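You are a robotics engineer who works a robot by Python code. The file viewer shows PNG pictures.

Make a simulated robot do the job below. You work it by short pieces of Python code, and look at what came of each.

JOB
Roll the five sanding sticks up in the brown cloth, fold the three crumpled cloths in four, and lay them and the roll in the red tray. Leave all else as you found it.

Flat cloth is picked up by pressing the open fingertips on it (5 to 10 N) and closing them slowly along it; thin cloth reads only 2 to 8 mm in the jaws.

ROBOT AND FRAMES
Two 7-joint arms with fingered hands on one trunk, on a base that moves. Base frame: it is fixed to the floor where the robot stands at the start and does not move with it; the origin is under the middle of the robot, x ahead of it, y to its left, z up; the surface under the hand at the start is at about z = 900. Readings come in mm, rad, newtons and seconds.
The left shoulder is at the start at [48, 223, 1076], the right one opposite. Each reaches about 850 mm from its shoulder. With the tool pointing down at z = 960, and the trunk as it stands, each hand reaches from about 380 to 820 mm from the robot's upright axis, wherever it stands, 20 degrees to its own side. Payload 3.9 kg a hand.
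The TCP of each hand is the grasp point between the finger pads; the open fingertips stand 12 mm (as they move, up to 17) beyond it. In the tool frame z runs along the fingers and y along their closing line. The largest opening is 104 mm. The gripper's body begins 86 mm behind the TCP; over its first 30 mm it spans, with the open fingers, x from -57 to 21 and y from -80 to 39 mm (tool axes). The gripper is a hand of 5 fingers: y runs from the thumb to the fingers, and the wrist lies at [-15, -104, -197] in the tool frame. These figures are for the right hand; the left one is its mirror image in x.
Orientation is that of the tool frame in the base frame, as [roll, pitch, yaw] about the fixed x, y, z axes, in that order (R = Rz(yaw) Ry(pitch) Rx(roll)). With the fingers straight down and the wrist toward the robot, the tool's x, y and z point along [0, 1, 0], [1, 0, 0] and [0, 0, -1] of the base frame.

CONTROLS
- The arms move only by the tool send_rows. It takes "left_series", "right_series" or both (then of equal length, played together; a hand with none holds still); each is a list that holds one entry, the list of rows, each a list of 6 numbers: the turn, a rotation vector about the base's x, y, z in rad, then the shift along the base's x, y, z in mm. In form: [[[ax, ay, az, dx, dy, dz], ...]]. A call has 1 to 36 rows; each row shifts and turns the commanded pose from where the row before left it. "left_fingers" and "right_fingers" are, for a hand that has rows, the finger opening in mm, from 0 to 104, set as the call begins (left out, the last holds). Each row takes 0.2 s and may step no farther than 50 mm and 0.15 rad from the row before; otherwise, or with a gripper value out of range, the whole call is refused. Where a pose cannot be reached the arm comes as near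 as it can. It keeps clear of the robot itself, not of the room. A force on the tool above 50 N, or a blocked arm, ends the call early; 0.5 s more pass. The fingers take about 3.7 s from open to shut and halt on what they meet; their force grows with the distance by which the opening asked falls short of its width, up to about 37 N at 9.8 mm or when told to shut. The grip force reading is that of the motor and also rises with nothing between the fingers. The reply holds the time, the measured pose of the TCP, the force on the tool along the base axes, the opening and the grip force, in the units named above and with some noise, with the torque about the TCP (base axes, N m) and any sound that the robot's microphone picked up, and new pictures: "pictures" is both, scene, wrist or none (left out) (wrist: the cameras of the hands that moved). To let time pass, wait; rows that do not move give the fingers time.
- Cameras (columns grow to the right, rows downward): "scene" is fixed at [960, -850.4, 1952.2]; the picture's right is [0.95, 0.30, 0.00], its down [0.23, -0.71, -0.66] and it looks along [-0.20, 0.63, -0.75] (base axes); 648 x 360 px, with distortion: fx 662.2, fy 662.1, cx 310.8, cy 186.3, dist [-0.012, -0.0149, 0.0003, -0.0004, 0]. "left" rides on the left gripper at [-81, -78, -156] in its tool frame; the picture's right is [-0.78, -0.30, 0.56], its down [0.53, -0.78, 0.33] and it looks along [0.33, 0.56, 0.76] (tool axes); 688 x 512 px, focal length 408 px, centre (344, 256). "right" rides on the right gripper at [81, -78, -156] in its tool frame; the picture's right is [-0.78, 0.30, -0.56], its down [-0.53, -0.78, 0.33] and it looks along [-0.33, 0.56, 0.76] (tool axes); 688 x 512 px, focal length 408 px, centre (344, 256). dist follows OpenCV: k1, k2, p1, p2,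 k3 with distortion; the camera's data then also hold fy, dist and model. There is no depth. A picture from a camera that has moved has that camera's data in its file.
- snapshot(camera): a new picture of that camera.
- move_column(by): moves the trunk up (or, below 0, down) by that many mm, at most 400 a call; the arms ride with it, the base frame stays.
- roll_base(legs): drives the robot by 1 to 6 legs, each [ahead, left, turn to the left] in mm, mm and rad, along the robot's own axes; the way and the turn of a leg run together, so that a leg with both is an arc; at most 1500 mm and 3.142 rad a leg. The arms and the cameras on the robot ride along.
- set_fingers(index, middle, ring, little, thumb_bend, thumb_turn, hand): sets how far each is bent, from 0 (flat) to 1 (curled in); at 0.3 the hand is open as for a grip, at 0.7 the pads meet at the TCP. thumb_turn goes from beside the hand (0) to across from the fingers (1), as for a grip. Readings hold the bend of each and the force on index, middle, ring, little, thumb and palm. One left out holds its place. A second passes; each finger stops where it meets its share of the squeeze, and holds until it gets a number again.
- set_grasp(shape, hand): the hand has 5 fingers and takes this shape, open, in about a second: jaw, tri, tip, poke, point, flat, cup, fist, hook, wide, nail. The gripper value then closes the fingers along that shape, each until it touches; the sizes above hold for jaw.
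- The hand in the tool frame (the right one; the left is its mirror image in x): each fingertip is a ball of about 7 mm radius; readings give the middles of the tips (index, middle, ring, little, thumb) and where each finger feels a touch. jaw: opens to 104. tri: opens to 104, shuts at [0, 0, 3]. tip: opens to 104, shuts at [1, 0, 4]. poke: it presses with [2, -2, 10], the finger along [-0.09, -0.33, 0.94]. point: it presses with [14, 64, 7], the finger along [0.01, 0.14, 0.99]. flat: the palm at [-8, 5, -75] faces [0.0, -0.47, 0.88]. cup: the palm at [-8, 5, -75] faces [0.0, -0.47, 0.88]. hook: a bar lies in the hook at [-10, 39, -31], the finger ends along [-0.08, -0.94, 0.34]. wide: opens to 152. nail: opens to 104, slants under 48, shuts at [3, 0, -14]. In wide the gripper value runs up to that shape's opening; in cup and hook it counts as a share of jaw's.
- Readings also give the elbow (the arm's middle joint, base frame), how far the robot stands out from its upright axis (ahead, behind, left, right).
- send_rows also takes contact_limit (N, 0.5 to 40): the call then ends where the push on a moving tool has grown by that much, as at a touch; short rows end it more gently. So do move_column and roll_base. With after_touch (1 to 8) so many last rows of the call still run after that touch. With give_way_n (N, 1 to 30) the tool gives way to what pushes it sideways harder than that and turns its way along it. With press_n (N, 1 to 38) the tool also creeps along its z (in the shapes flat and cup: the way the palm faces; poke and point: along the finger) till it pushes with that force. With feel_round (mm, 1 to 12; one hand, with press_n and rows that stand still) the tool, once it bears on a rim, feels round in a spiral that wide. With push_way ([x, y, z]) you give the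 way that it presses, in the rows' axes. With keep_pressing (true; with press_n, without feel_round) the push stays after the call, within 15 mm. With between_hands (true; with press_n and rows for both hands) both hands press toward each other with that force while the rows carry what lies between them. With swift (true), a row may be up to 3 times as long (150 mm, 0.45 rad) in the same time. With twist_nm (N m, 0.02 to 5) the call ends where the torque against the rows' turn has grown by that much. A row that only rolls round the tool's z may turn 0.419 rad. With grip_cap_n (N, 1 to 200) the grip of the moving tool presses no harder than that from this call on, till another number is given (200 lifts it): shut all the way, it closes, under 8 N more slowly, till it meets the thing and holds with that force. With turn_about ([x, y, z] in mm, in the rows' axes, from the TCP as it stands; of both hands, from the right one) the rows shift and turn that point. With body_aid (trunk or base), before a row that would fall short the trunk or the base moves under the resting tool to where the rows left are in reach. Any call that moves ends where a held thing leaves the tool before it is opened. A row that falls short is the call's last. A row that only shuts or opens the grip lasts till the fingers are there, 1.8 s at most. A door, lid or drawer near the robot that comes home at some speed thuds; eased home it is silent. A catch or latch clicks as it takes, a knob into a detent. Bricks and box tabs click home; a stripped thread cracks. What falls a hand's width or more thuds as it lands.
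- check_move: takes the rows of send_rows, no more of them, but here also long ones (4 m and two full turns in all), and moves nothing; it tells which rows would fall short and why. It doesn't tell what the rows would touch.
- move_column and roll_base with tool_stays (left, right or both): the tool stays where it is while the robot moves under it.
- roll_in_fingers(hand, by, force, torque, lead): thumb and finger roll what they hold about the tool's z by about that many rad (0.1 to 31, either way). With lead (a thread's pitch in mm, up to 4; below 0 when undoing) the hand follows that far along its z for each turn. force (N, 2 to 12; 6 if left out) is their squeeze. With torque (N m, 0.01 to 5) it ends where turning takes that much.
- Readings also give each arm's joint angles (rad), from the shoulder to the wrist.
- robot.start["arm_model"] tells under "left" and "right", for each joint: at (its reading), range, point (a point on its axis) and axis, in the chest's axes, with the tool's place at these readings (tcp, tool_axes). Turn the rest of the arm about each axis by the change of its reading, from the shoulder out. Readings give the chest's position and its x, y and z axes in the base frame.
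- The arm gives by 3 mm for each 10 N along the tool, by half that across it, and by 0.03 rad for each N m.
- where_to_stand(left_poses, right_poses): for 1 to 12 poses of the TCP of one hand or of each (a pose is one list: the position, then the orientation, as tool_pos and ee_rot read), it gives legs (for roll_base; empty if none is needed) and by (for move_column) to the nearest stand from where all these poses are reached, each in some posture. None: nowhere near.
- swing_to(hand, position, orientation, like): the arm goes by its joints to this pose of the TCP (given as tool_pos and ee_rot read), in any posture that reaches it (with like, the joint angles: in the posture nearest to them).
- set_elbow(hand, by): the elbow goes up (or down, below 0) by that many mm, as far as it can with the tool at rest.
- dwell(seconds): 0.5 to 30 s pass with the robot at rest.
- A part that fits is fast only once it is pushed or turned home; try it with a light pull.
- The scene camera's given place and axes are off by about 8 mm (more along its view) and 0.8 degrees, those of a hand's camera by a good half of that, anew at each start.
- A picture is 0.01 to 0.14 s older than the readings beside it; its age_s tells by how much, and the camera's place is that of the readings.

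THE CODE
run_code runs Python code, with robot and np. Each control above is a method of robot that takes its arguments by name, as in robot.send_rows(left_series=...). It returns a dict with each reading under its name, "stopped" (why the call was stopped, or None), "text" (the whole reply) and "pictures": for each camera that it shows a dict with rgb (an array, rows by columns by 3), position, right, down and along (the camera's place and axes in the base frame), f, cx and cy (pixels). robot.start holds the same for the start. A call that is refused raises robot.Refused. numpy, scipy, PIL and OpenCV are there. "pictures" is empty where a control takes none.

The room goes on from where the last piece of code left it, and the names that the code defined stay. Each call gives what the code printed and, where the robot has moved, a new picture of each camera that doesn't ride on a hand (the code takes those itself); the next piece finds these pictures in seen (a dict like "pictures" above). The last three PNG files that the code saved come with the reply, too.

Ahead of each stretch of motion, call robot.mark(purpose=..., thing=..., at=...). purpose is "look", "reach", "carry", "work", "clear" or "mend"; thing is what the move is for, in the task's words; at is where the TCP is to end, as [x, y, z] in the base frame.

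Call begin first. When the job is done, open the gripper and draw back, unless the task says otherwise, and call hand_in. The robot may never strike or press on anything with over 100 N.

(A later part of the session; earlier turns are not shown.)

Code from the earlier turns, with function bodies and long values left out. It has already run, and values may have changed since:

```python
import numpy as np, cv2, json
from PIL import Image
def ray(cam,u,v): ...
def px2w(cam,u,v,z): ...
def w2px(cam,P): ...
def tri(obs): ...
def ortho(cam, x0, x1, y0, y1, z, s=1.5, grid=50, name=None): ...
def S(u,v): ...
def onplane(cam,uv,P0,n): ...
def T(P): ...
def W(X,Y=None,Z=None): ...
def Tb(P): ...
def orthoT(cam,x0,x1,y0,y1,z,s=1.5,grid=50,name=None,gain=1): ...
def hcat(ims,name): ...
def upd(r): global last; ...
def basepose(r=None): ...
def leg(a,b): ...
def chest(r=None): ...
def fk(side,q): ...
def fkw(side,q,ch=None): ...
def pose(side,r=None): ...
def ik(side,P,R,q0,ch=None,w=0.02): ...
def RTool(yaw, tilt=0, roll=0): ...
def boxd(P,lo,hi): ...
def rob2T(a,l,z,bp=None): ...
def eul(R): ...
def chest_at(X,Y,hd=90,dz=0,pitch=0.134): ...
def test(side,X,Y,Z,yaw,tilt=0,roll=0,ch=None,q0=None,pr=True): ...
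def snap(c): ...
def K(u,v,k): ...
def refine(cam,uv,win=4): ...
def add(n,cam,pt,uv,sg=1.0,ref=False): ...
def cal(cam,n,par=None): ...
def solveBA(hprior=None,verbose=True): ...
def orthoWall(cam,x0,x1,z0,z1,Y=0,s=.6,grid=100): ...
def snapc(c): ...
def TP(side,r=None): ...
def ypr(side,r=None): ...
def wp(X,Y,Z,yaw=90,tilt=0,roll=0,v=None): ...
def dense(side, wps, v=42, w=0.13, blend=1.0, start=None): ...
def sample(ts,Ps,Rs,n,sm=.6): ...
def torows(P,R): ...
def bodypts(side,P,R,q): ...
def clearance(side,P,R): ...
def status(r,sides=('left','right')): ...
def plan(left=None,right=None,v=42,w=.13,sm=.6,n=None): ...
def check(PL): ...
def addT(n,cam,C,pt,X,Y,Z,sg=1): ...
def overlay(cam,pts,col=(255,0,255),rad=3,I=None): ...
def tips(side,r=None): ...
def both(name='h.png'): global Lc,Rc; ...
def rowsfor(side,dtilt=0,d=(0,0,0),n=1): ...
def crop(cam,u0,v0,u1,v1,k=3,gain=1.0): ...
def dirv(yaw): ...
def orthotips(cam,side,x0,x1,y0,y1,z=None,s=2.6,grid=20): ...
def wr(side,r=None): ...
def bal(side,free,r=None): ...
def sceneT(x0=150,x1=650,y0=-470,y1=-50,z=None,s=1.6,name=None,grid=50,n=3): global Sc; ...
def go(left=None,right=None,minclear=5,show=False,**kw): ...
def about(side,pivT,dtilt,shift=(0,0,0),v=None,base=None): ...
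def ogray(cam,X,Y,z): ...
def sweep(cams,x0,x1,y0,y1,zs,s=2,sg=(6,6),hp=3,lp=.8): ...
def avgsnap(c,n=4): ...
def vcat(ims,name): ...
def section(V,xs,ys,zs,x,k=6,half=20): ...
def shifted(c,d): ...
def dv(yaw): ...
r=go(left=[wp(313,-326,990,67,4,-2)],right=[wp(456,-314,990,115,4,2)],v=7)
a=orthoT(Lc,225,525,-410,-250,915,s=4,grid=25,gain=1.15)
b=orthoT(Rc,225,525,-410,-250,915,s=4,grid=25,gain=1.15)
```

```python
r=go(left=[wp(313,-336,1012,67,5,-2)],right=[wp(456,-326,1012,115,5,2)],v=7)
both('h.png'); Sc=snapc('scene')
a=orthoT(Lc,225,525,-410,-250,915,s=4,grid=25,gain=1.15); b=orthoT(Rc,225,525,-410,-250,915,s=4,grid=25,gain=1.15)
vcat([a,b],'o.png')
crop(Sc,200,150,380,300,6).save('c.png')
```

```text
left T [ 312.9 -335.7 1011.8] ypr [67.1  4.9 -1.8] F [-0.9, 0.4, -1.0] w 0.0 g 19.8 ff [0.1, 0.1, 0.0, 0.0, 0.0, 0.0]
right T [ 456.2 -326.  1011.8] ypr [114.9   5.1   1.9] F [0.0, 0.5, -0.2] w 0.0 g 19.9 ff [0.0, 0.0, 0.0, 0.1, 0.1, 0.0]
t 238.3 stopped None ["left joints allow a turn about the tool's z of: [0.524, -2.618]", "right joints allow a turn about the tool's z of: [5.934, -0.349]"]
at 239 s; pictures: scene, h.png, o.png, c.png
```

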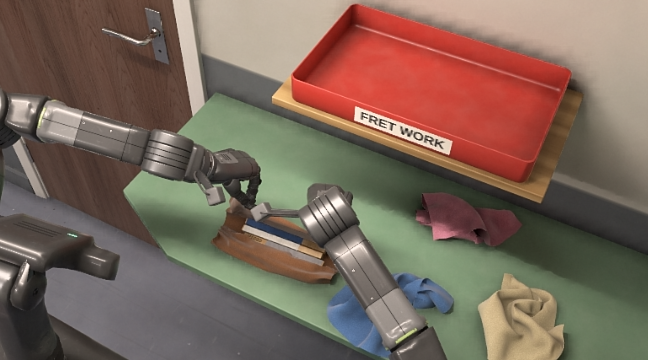

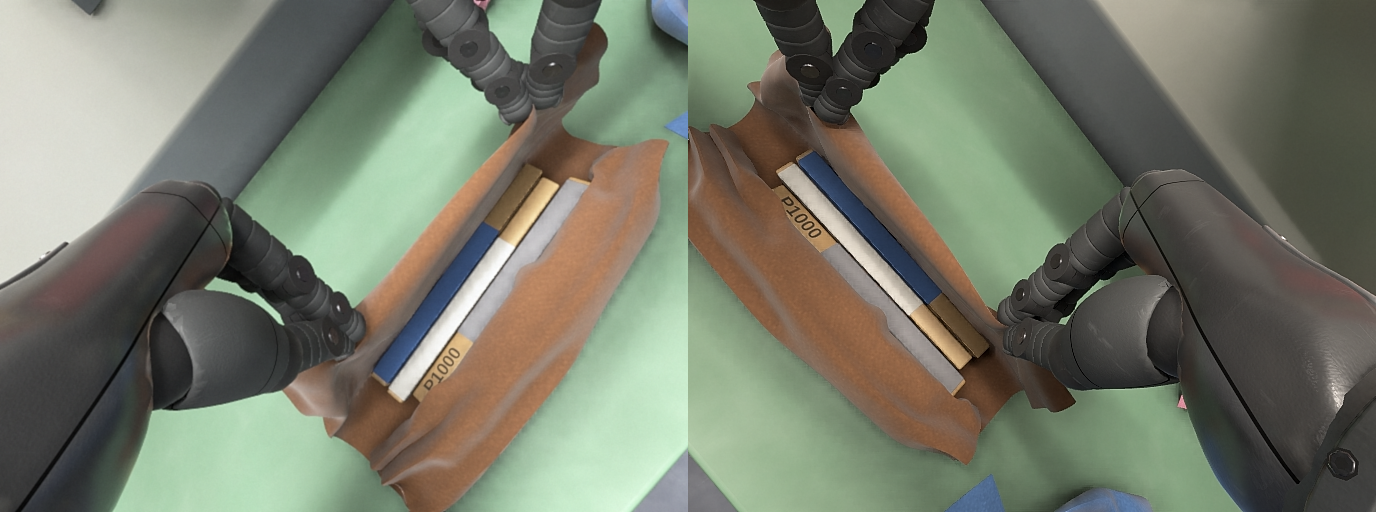

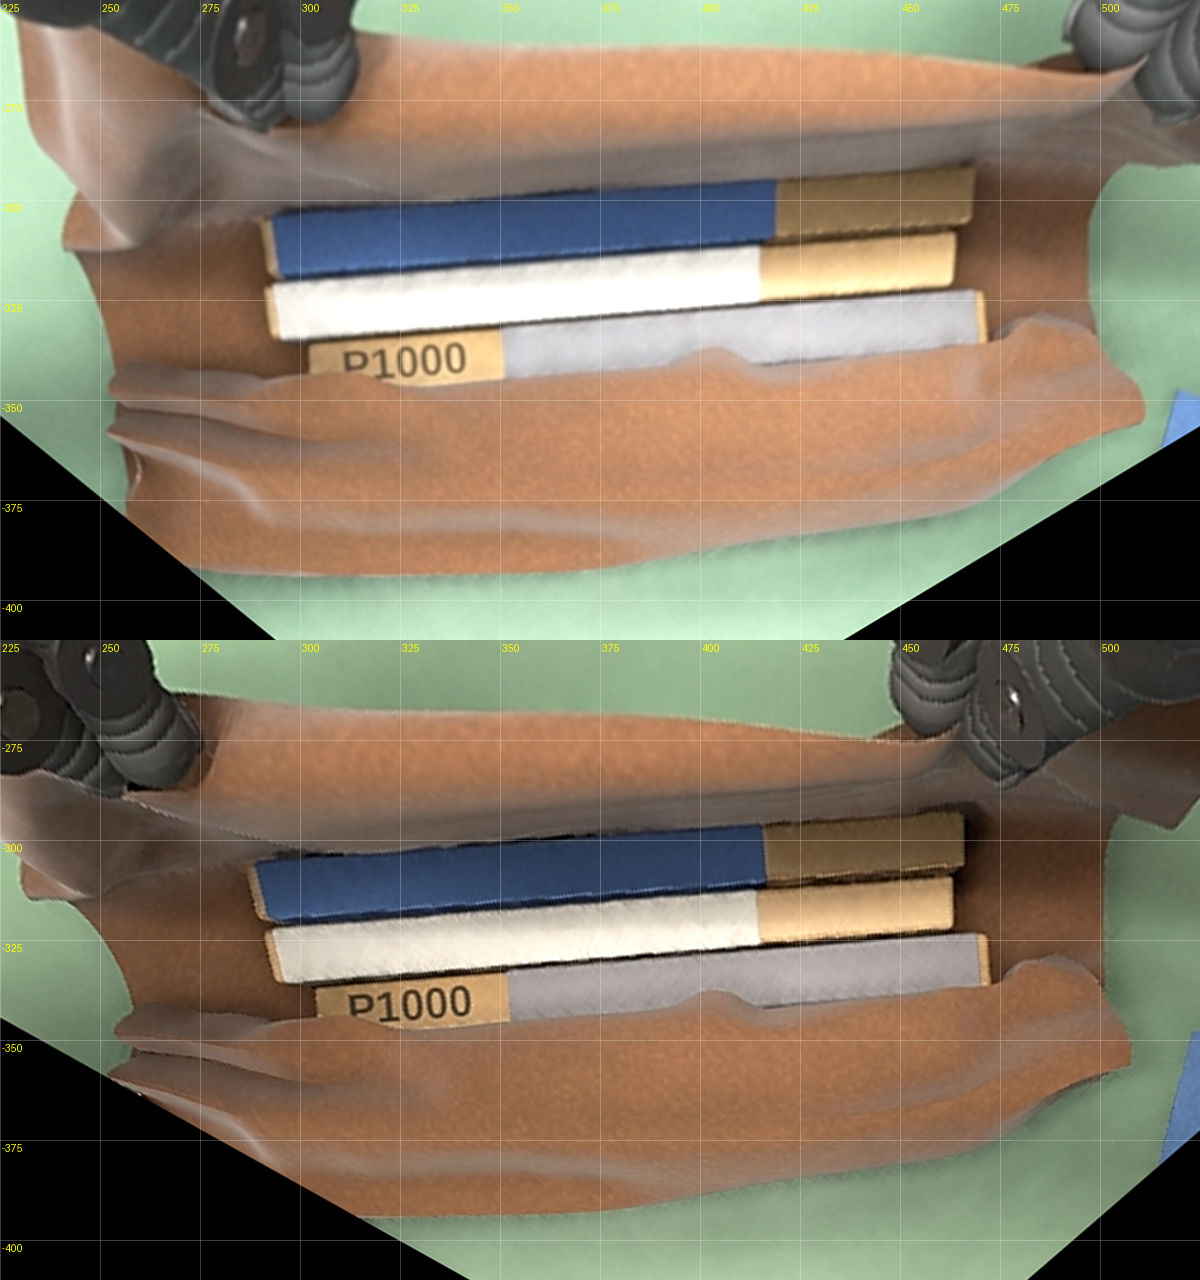

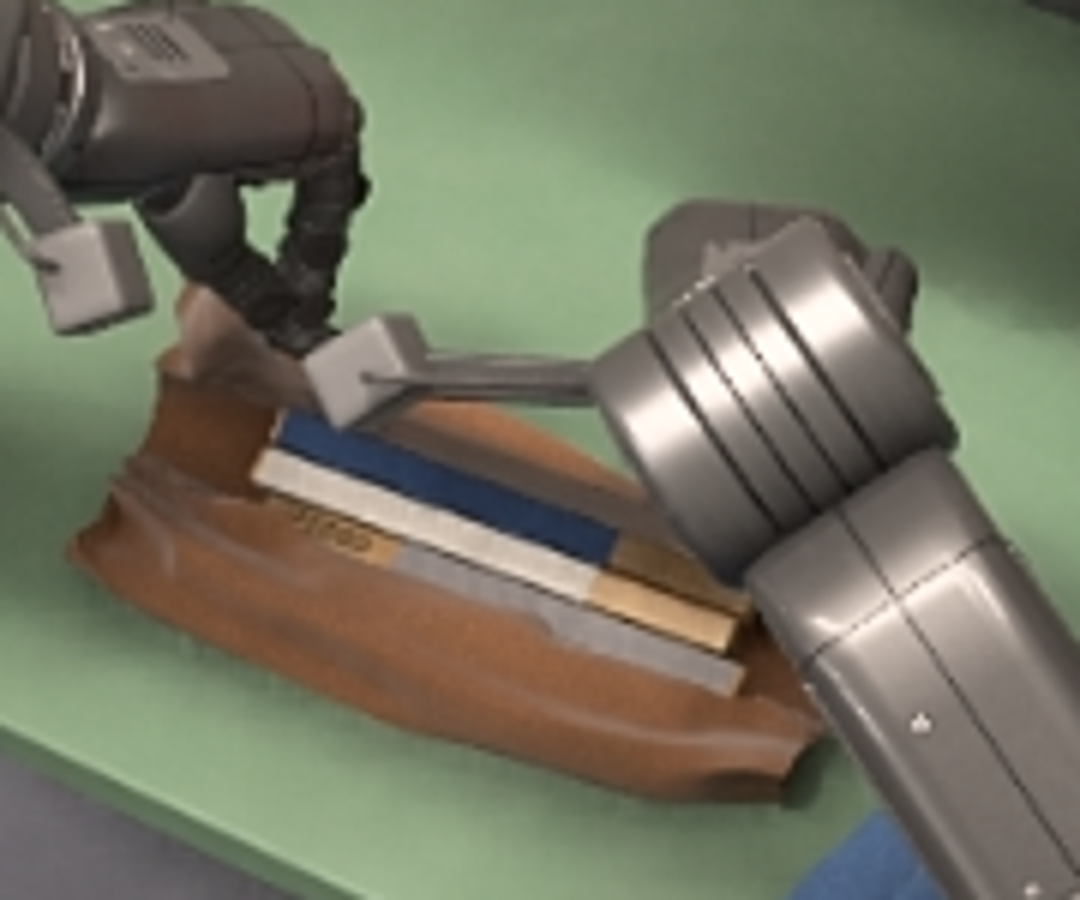

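```python
r=go(left=[wp(313,-358,1024,67,5,-2)],right=[wp(456,-349,1025,115,5,2)],v=7)
both('h.png'); Sc=snapc('scene')
a=orthoT(Lc,225,525,-410,-250,915,s=4,grid=25,gain=1.15); b=orthoT(Rc,225,525,-410,-250,915,s=4,grid=25,gain=1.15)
vcat([a,b],'o.png')
crop(Sc,200,150,380,300,6).save('c.png')
```

```text
left T [ 313.2 -357.7 1024.4] ypr [66.7  5.2 -2.1] F [-0.8, 0.4, -1.1] w 0.0 g 19.9 ff [0.0, 0.0, 0.0, 0.0, 0.0, 0.0]
right T [ 456.4 -349.1 1024.6] ypr [115.    5.    1.9] F [0.1, 0.4, -0.2] w 0.0 g 19.9 ff [0.0, 0.0, 0.0, 0.1, 0.0, 0.0]
t 240.1 stopped None ["left joints allow a turn about the tool's z of: [0.698, -5.76]", "right joints allow a turn about the tool's z of: [5.934, -0.349]"]
at 240 s; pictures: scene, h.png, o.png, c.png
```

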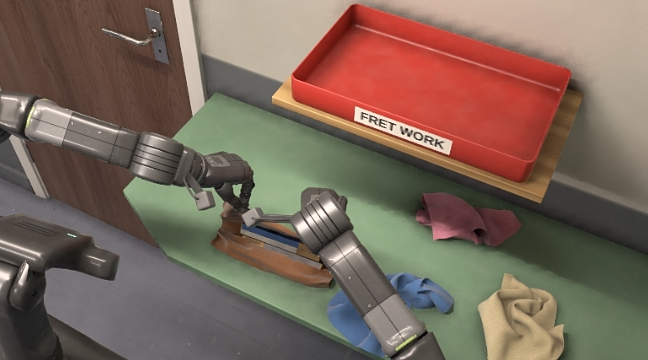

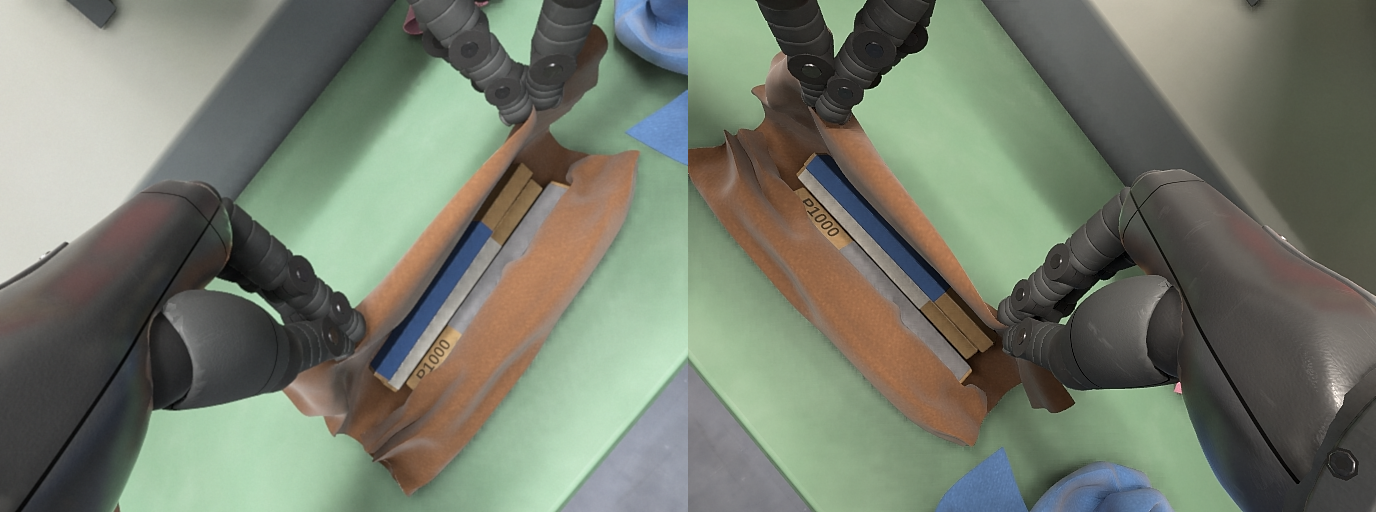

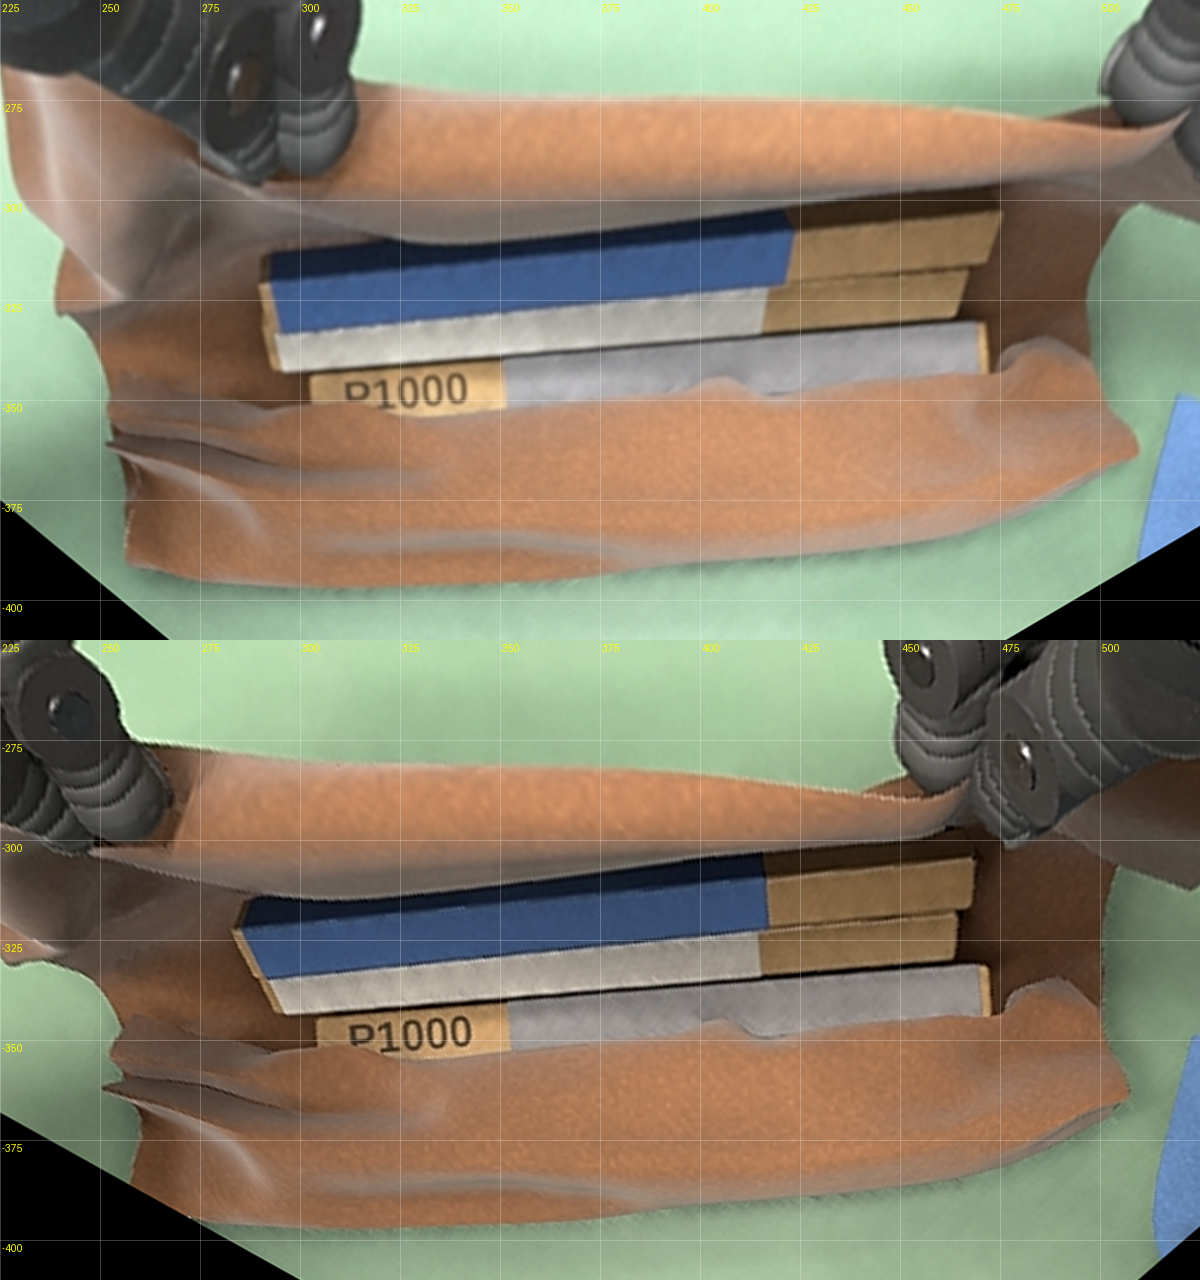

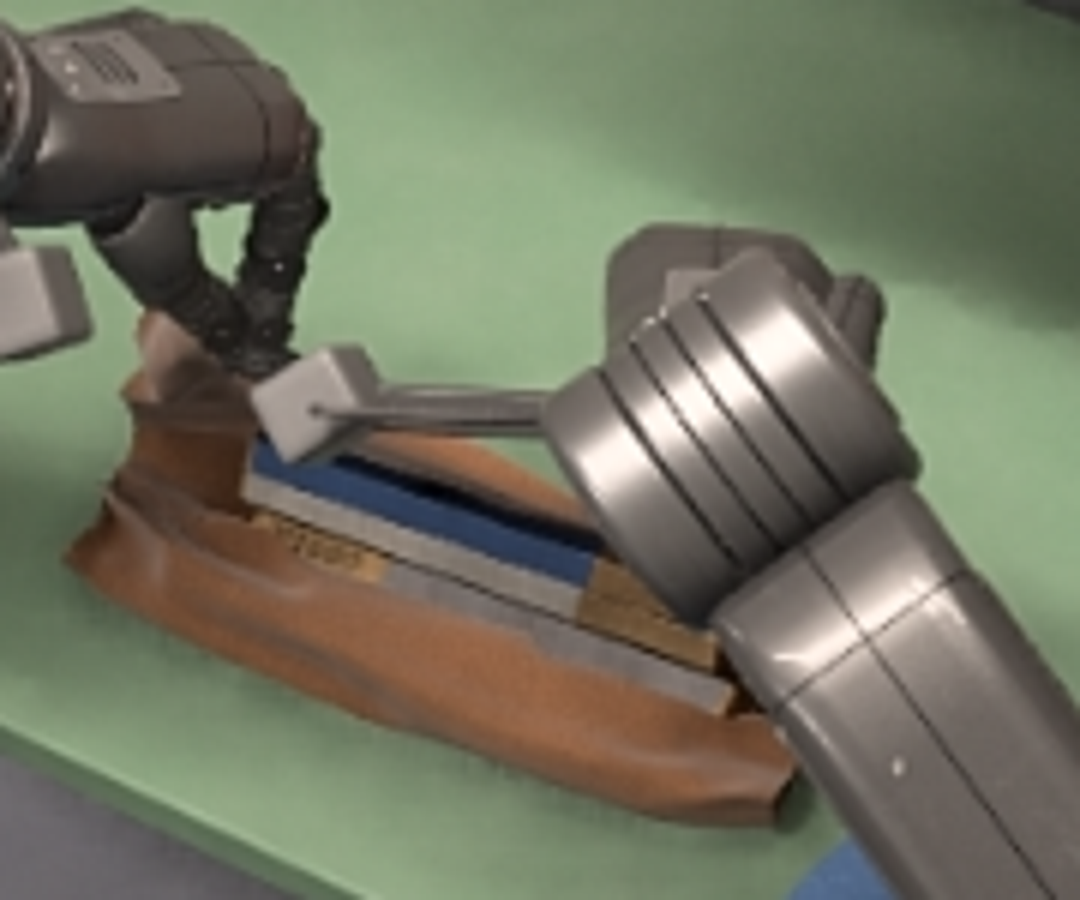

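```python
r=go(left=[wp(314,-382,1024,67,6,-2),wp(315,-405,1015,67,7,-2)],right=[wp(457,-373,1025,115,6,2),wp(458,-397,1016,115,7,2)],v=9)
both('h.png'); Sc=snapc('scene')
a=orthoT(Lc,225,525,-430,-270,915,s=4,grid=25,gain=1.15); b=orthoT(Rc,225,525,-430,-270,915,s=4,grid=25,gain=1.15)
vcat([a,b],'o.png')
crop(Sc,200,150,380,300,6).save('c.png')
```

```text
left T [ 315.1 -404.6 1014.7] ypr [67.2  6.9 -2.2] F [-0.8, 0.5, -1.1] w 0.0 g 19.8 ff [0.0, 0.2, 0.0, 0.0, 0.0, 0.0]
right T [ 457.5 -396.6 1016.4] ypr [115.4   7.1   2.2] F [-0.2, 0.3, -0.3] w 0.0 g 20.0 ff [0.0, 0.1, 0.1, 0.0, 0.1, 0.0]
t 242.1 stopped None ["left joints allow a turn about the tool's z of: [0.698, -5.76]", "right joints allow a turn about the tool's z of: [5.76, -0.349]"]
at 242 s; pictures: scene, h.png, o.png, c.png
```

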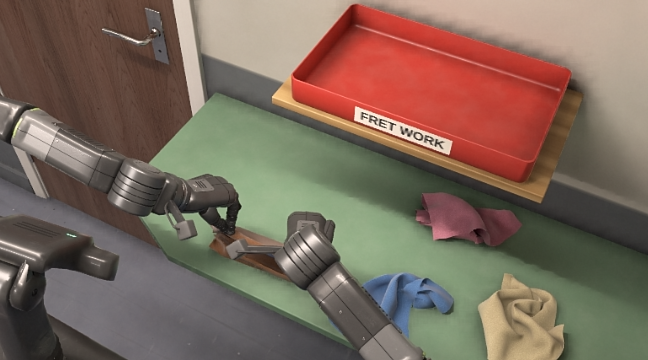

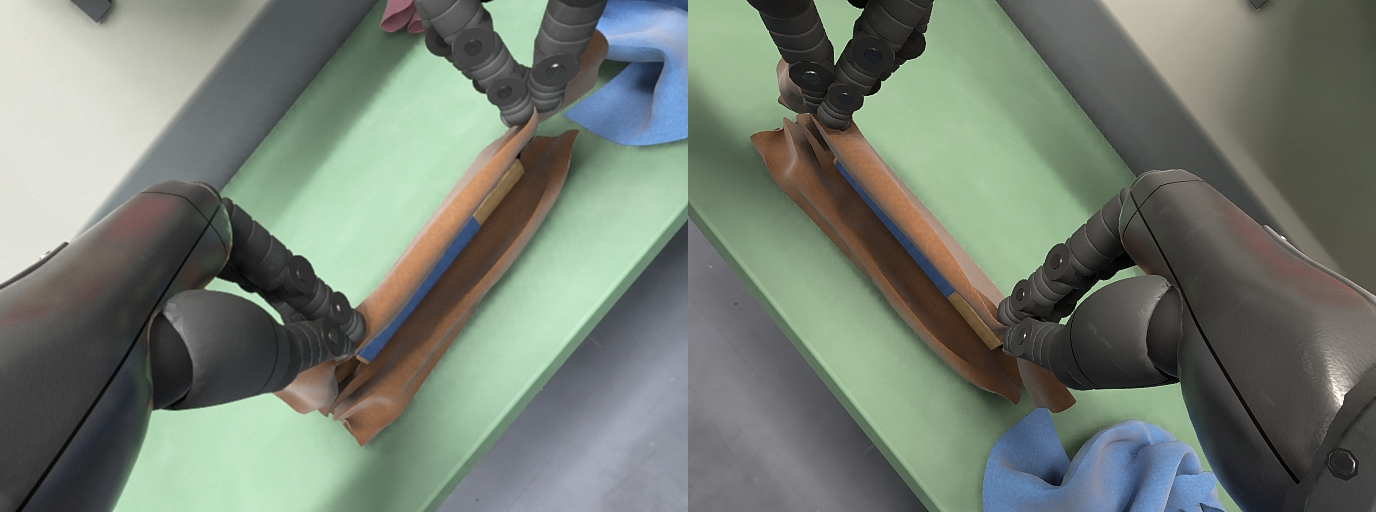

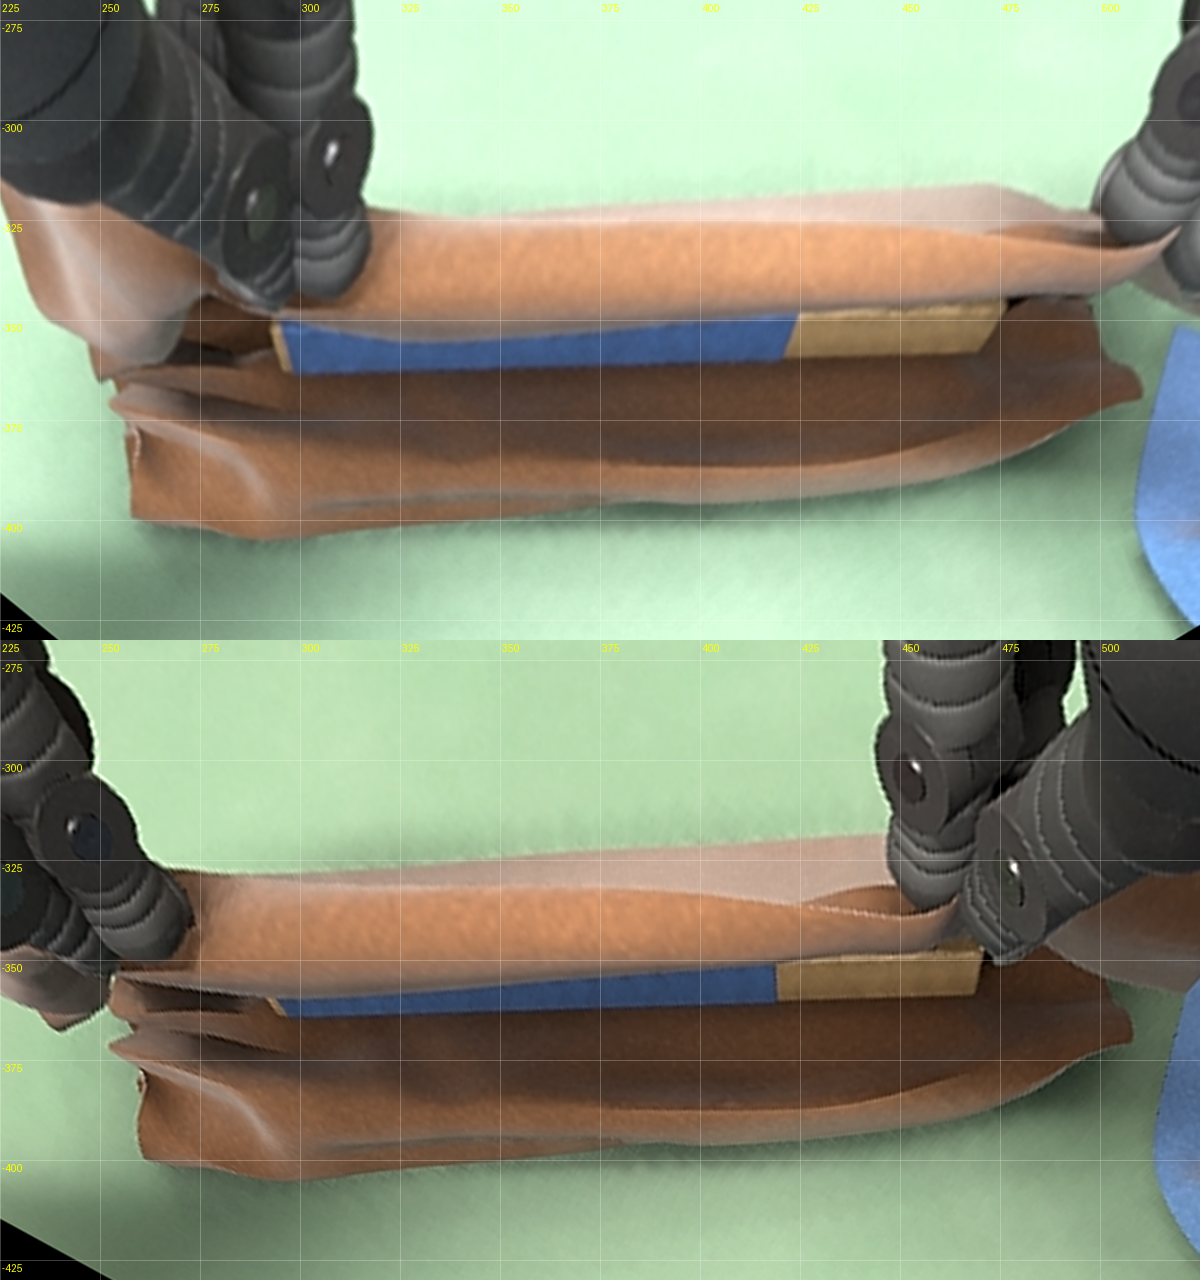

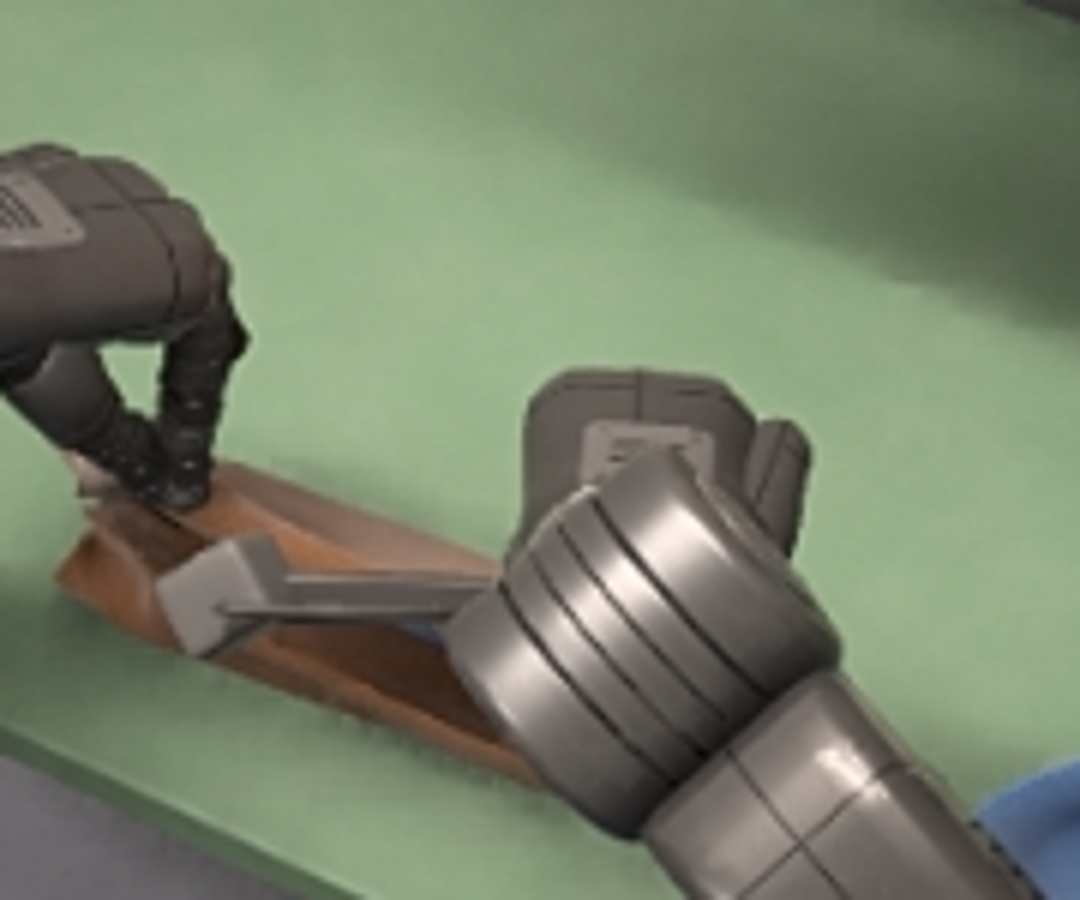

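```python
L=[wp(316,-427,990,67,8,-2),wp(316,-439,957,67,8,-2),wp(316,-437,928,67,6,-2)]
R_=[wp(458,-421,991,115,8,2),wp(459,-433,957,115,8,2),wp(459,-431,928,115,6,2)]
go(left=L,right=R_,v=12,dry=True)
```

```text
left rows 11 near {} ikerr 0.0 q [ 2.18  0.43 -1.88  2.28 -2.11  1.14 -1.47]
right rows 11 near {} ikerr 0.0 q [ 1.62  1.12 -1.32  2.42 -2.03  1.21 -2.2 ]
hands apart (18, 'cam', 'cam', 10)
every row is in reach
left fingertips at the last pose, as now bent (base frame): [[611.0, -242.0, 924.0], [596.0, -231.0, 923.0], [572.0, -235.0, 991.0], [561.0, -229.0, 995.0], [602.0, -240.0, 925.0]]
right fingertips at the last pose, as now bent (base frame): [[733.0, -261.0, 924.0], [749.0, -256.0, 923.0], [771.0, -264.0, 992.0], [783.0, -264.0, 996.0], [743.0, -268.0, 923.0]]
at 242 s; pictures: scene
```

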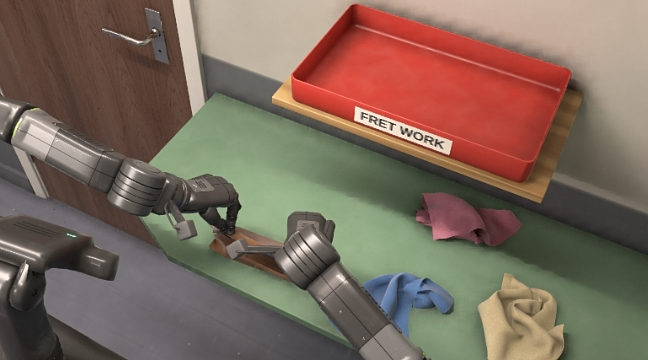

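```python
r=go(left=L,right=R_,v=12)
both('h.png'); Sc=snapc('scene')
a=orthoT(Lc,225,525,-460,-300,915,s=4,grid=25,gain=1.15); b=orthoT(Rc,225,525,-460,-300,915,s=4,grid=25,gain=1.15)
vcat([a,b],'o.png')
crop(Sc,180,170,360,320,6).save('c.png')
```

```text
left T [ 316.1 -437.7  927.8] ypr [66.8  6.4 -1.9] F [-0.8, 0.3, -1.0] w 0.0 g 20.2 ff [0.0, 0.0, 0.0, 0.1, 0.1, 0.0]
right T [ 458.9 -431.2  928.3] ypr [114.8   6.3   2. ] F [-0.3, 0.3, 0.1] w 0.0 g 19.3 ff [0.0, 0.1, 0.0, 0.0, 0.0, 0.0]
t 244.7 stopped None ["left joints allow a turn about the tool's z of: [0.698, -5.585]", "right joints allow a turn about the tool's z of: [5.585, -0.524]"]
at 245 s; pictures: scene, h.png, o.png, c.png
```

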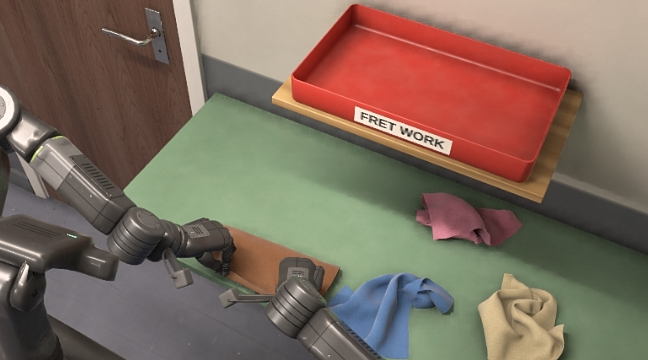

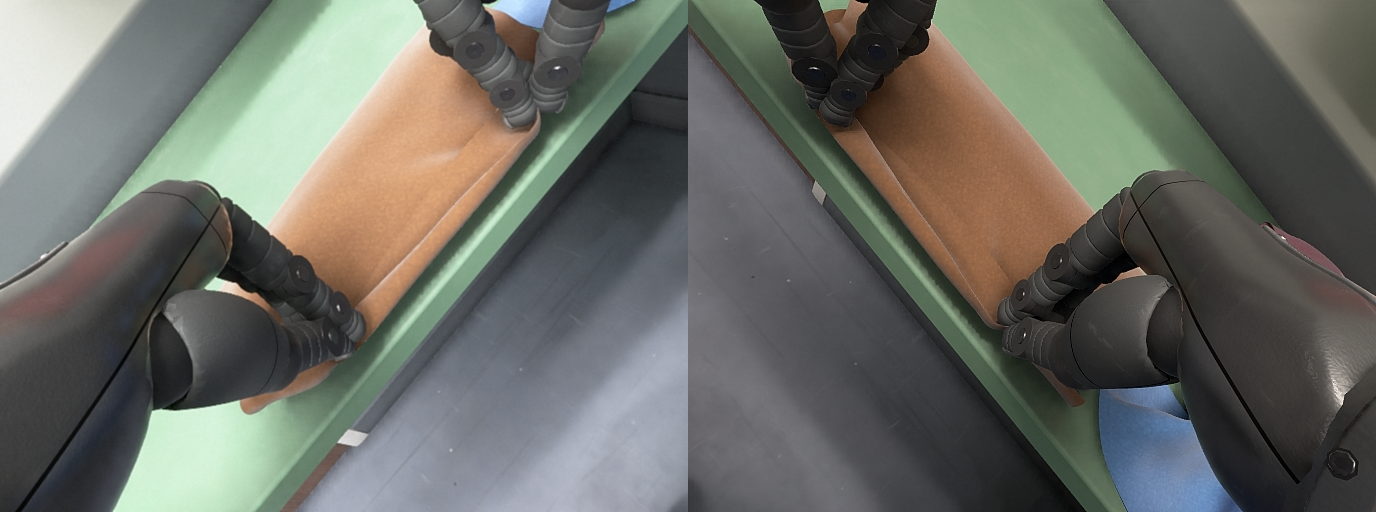

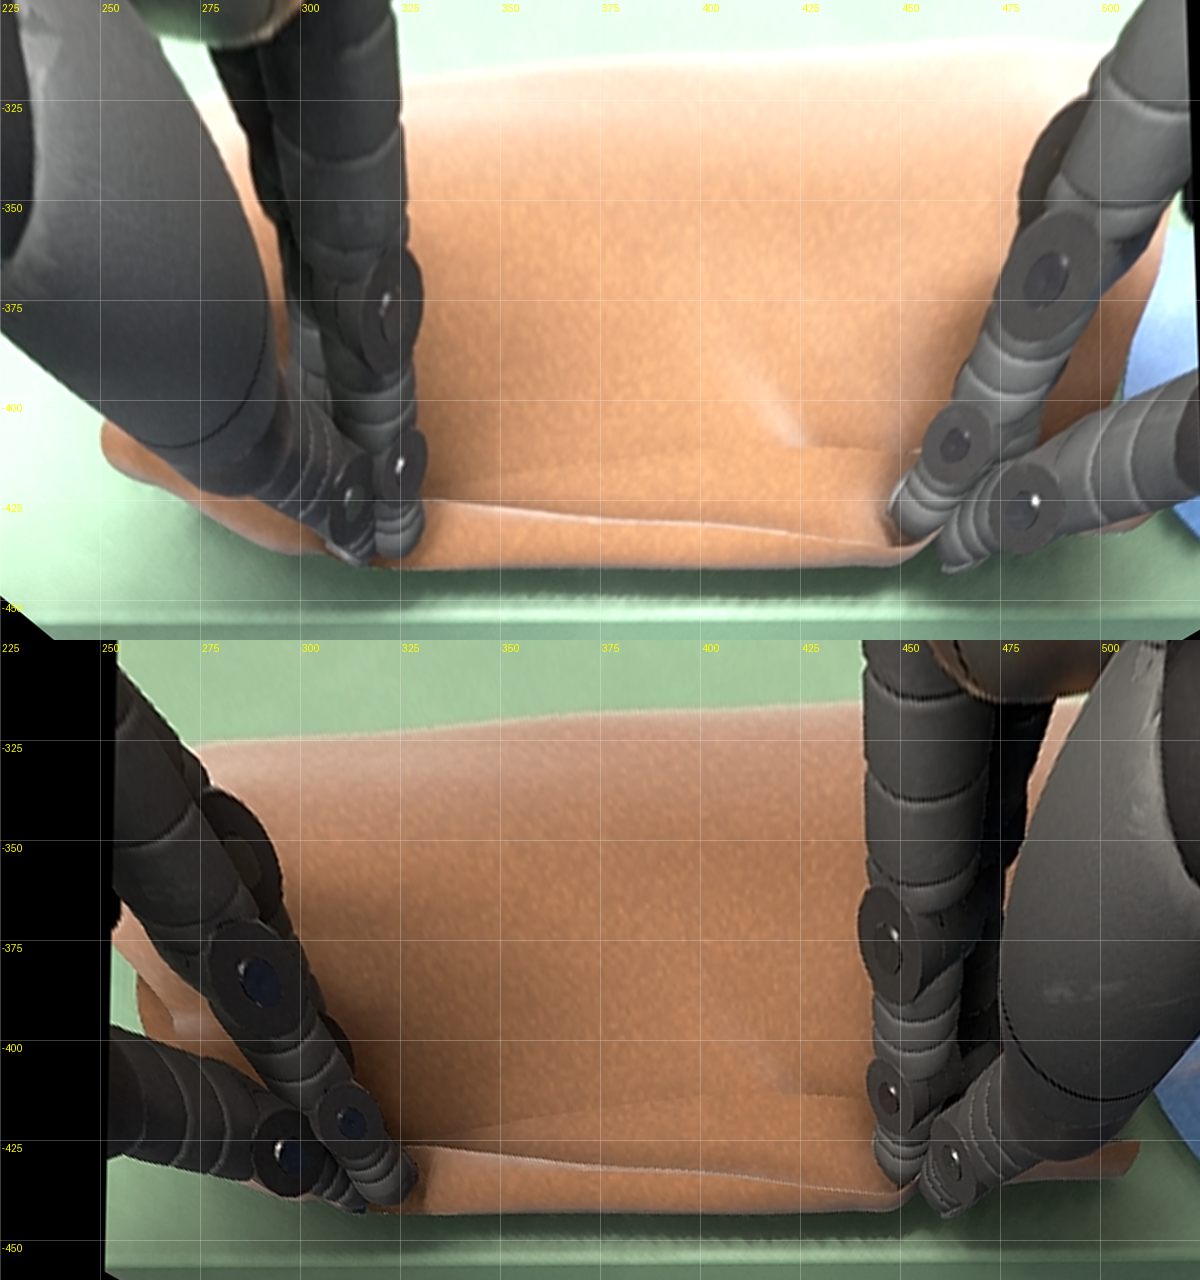

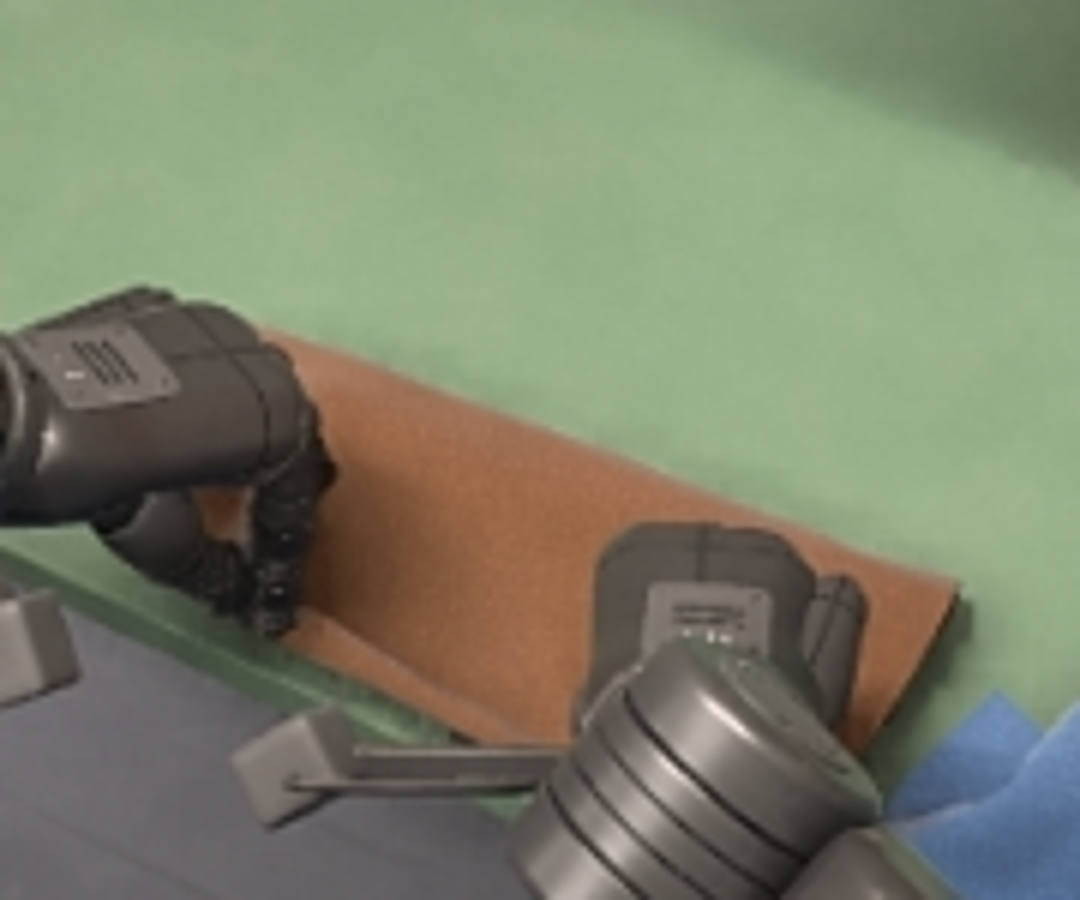

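```python
r=go(left=[wp(316,-441,918,67,4,-2)],right=[wp(459,-436,918,115,4,2)],v=7,quiet=True)
robot.mark(purpose='clear',thing='brown cloth',at=W(290,-420,965).tolist())
r=go(left=[wp(315,-447,918,67,3,-2)],right=[wp(460,-442,918,115,3,2)],lf=30,rf=30,n=5,quiet=True)
r=go(left=[wp(312,-457,928,68,3,-2),wp(296,-445,955,73,3,-1),wp(275,-395,975,82,2,0)],right=[wp(462,-452,928,114,3,2),wp(476,-440,955,108,3,1),wp(493,-390,975,98,2,0)],lf=70,rf=70,v=20)
Lb=cal(avgsnap('left',4),'left'); Rb=cal(avgsnap('right',4),'right'); Sc=snapc('scene')
hcat([Image.fromarray(Lb['rgb']),Image.fromarray(Rb['rgb'])],'h.png')
a=orthoT(Lb,225,525,-470,-300,915,s=4,grid=25); b=orthoT(Rb,225,525,-470,-300,915,s=4,grid=25)
vcat([a,b],'o.png')
crop(Sc,180,170,360,320,6).save('c.png')
```

```text
left T [ 274.4 -394.5  975. ] ypr [81.9  1.9 -0.1] F [-0.3, 0.7, -0.7] w 68.1 g 0.1 ff [0.1, 0.1, 0.0, 0.0, 0.1, 0.0]
right T [ 492.9 -389.9  975.5] ypr [97.6  1.8  0.4] F [0.0, 0.2, -0.2] w 70.3 g 0.1 ff [0.0, 0.0, 0.0, 0.1, 0.0, 0.0]
t 249.8 stopped None ["left joints allow a turn about the tool's z of: [0.873, -5.236]", "right joints allow a turn about the tool's z of: [5.411, -0.698]"]
at 250 s; pictures: scene, h.png, o.png, c.png
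```

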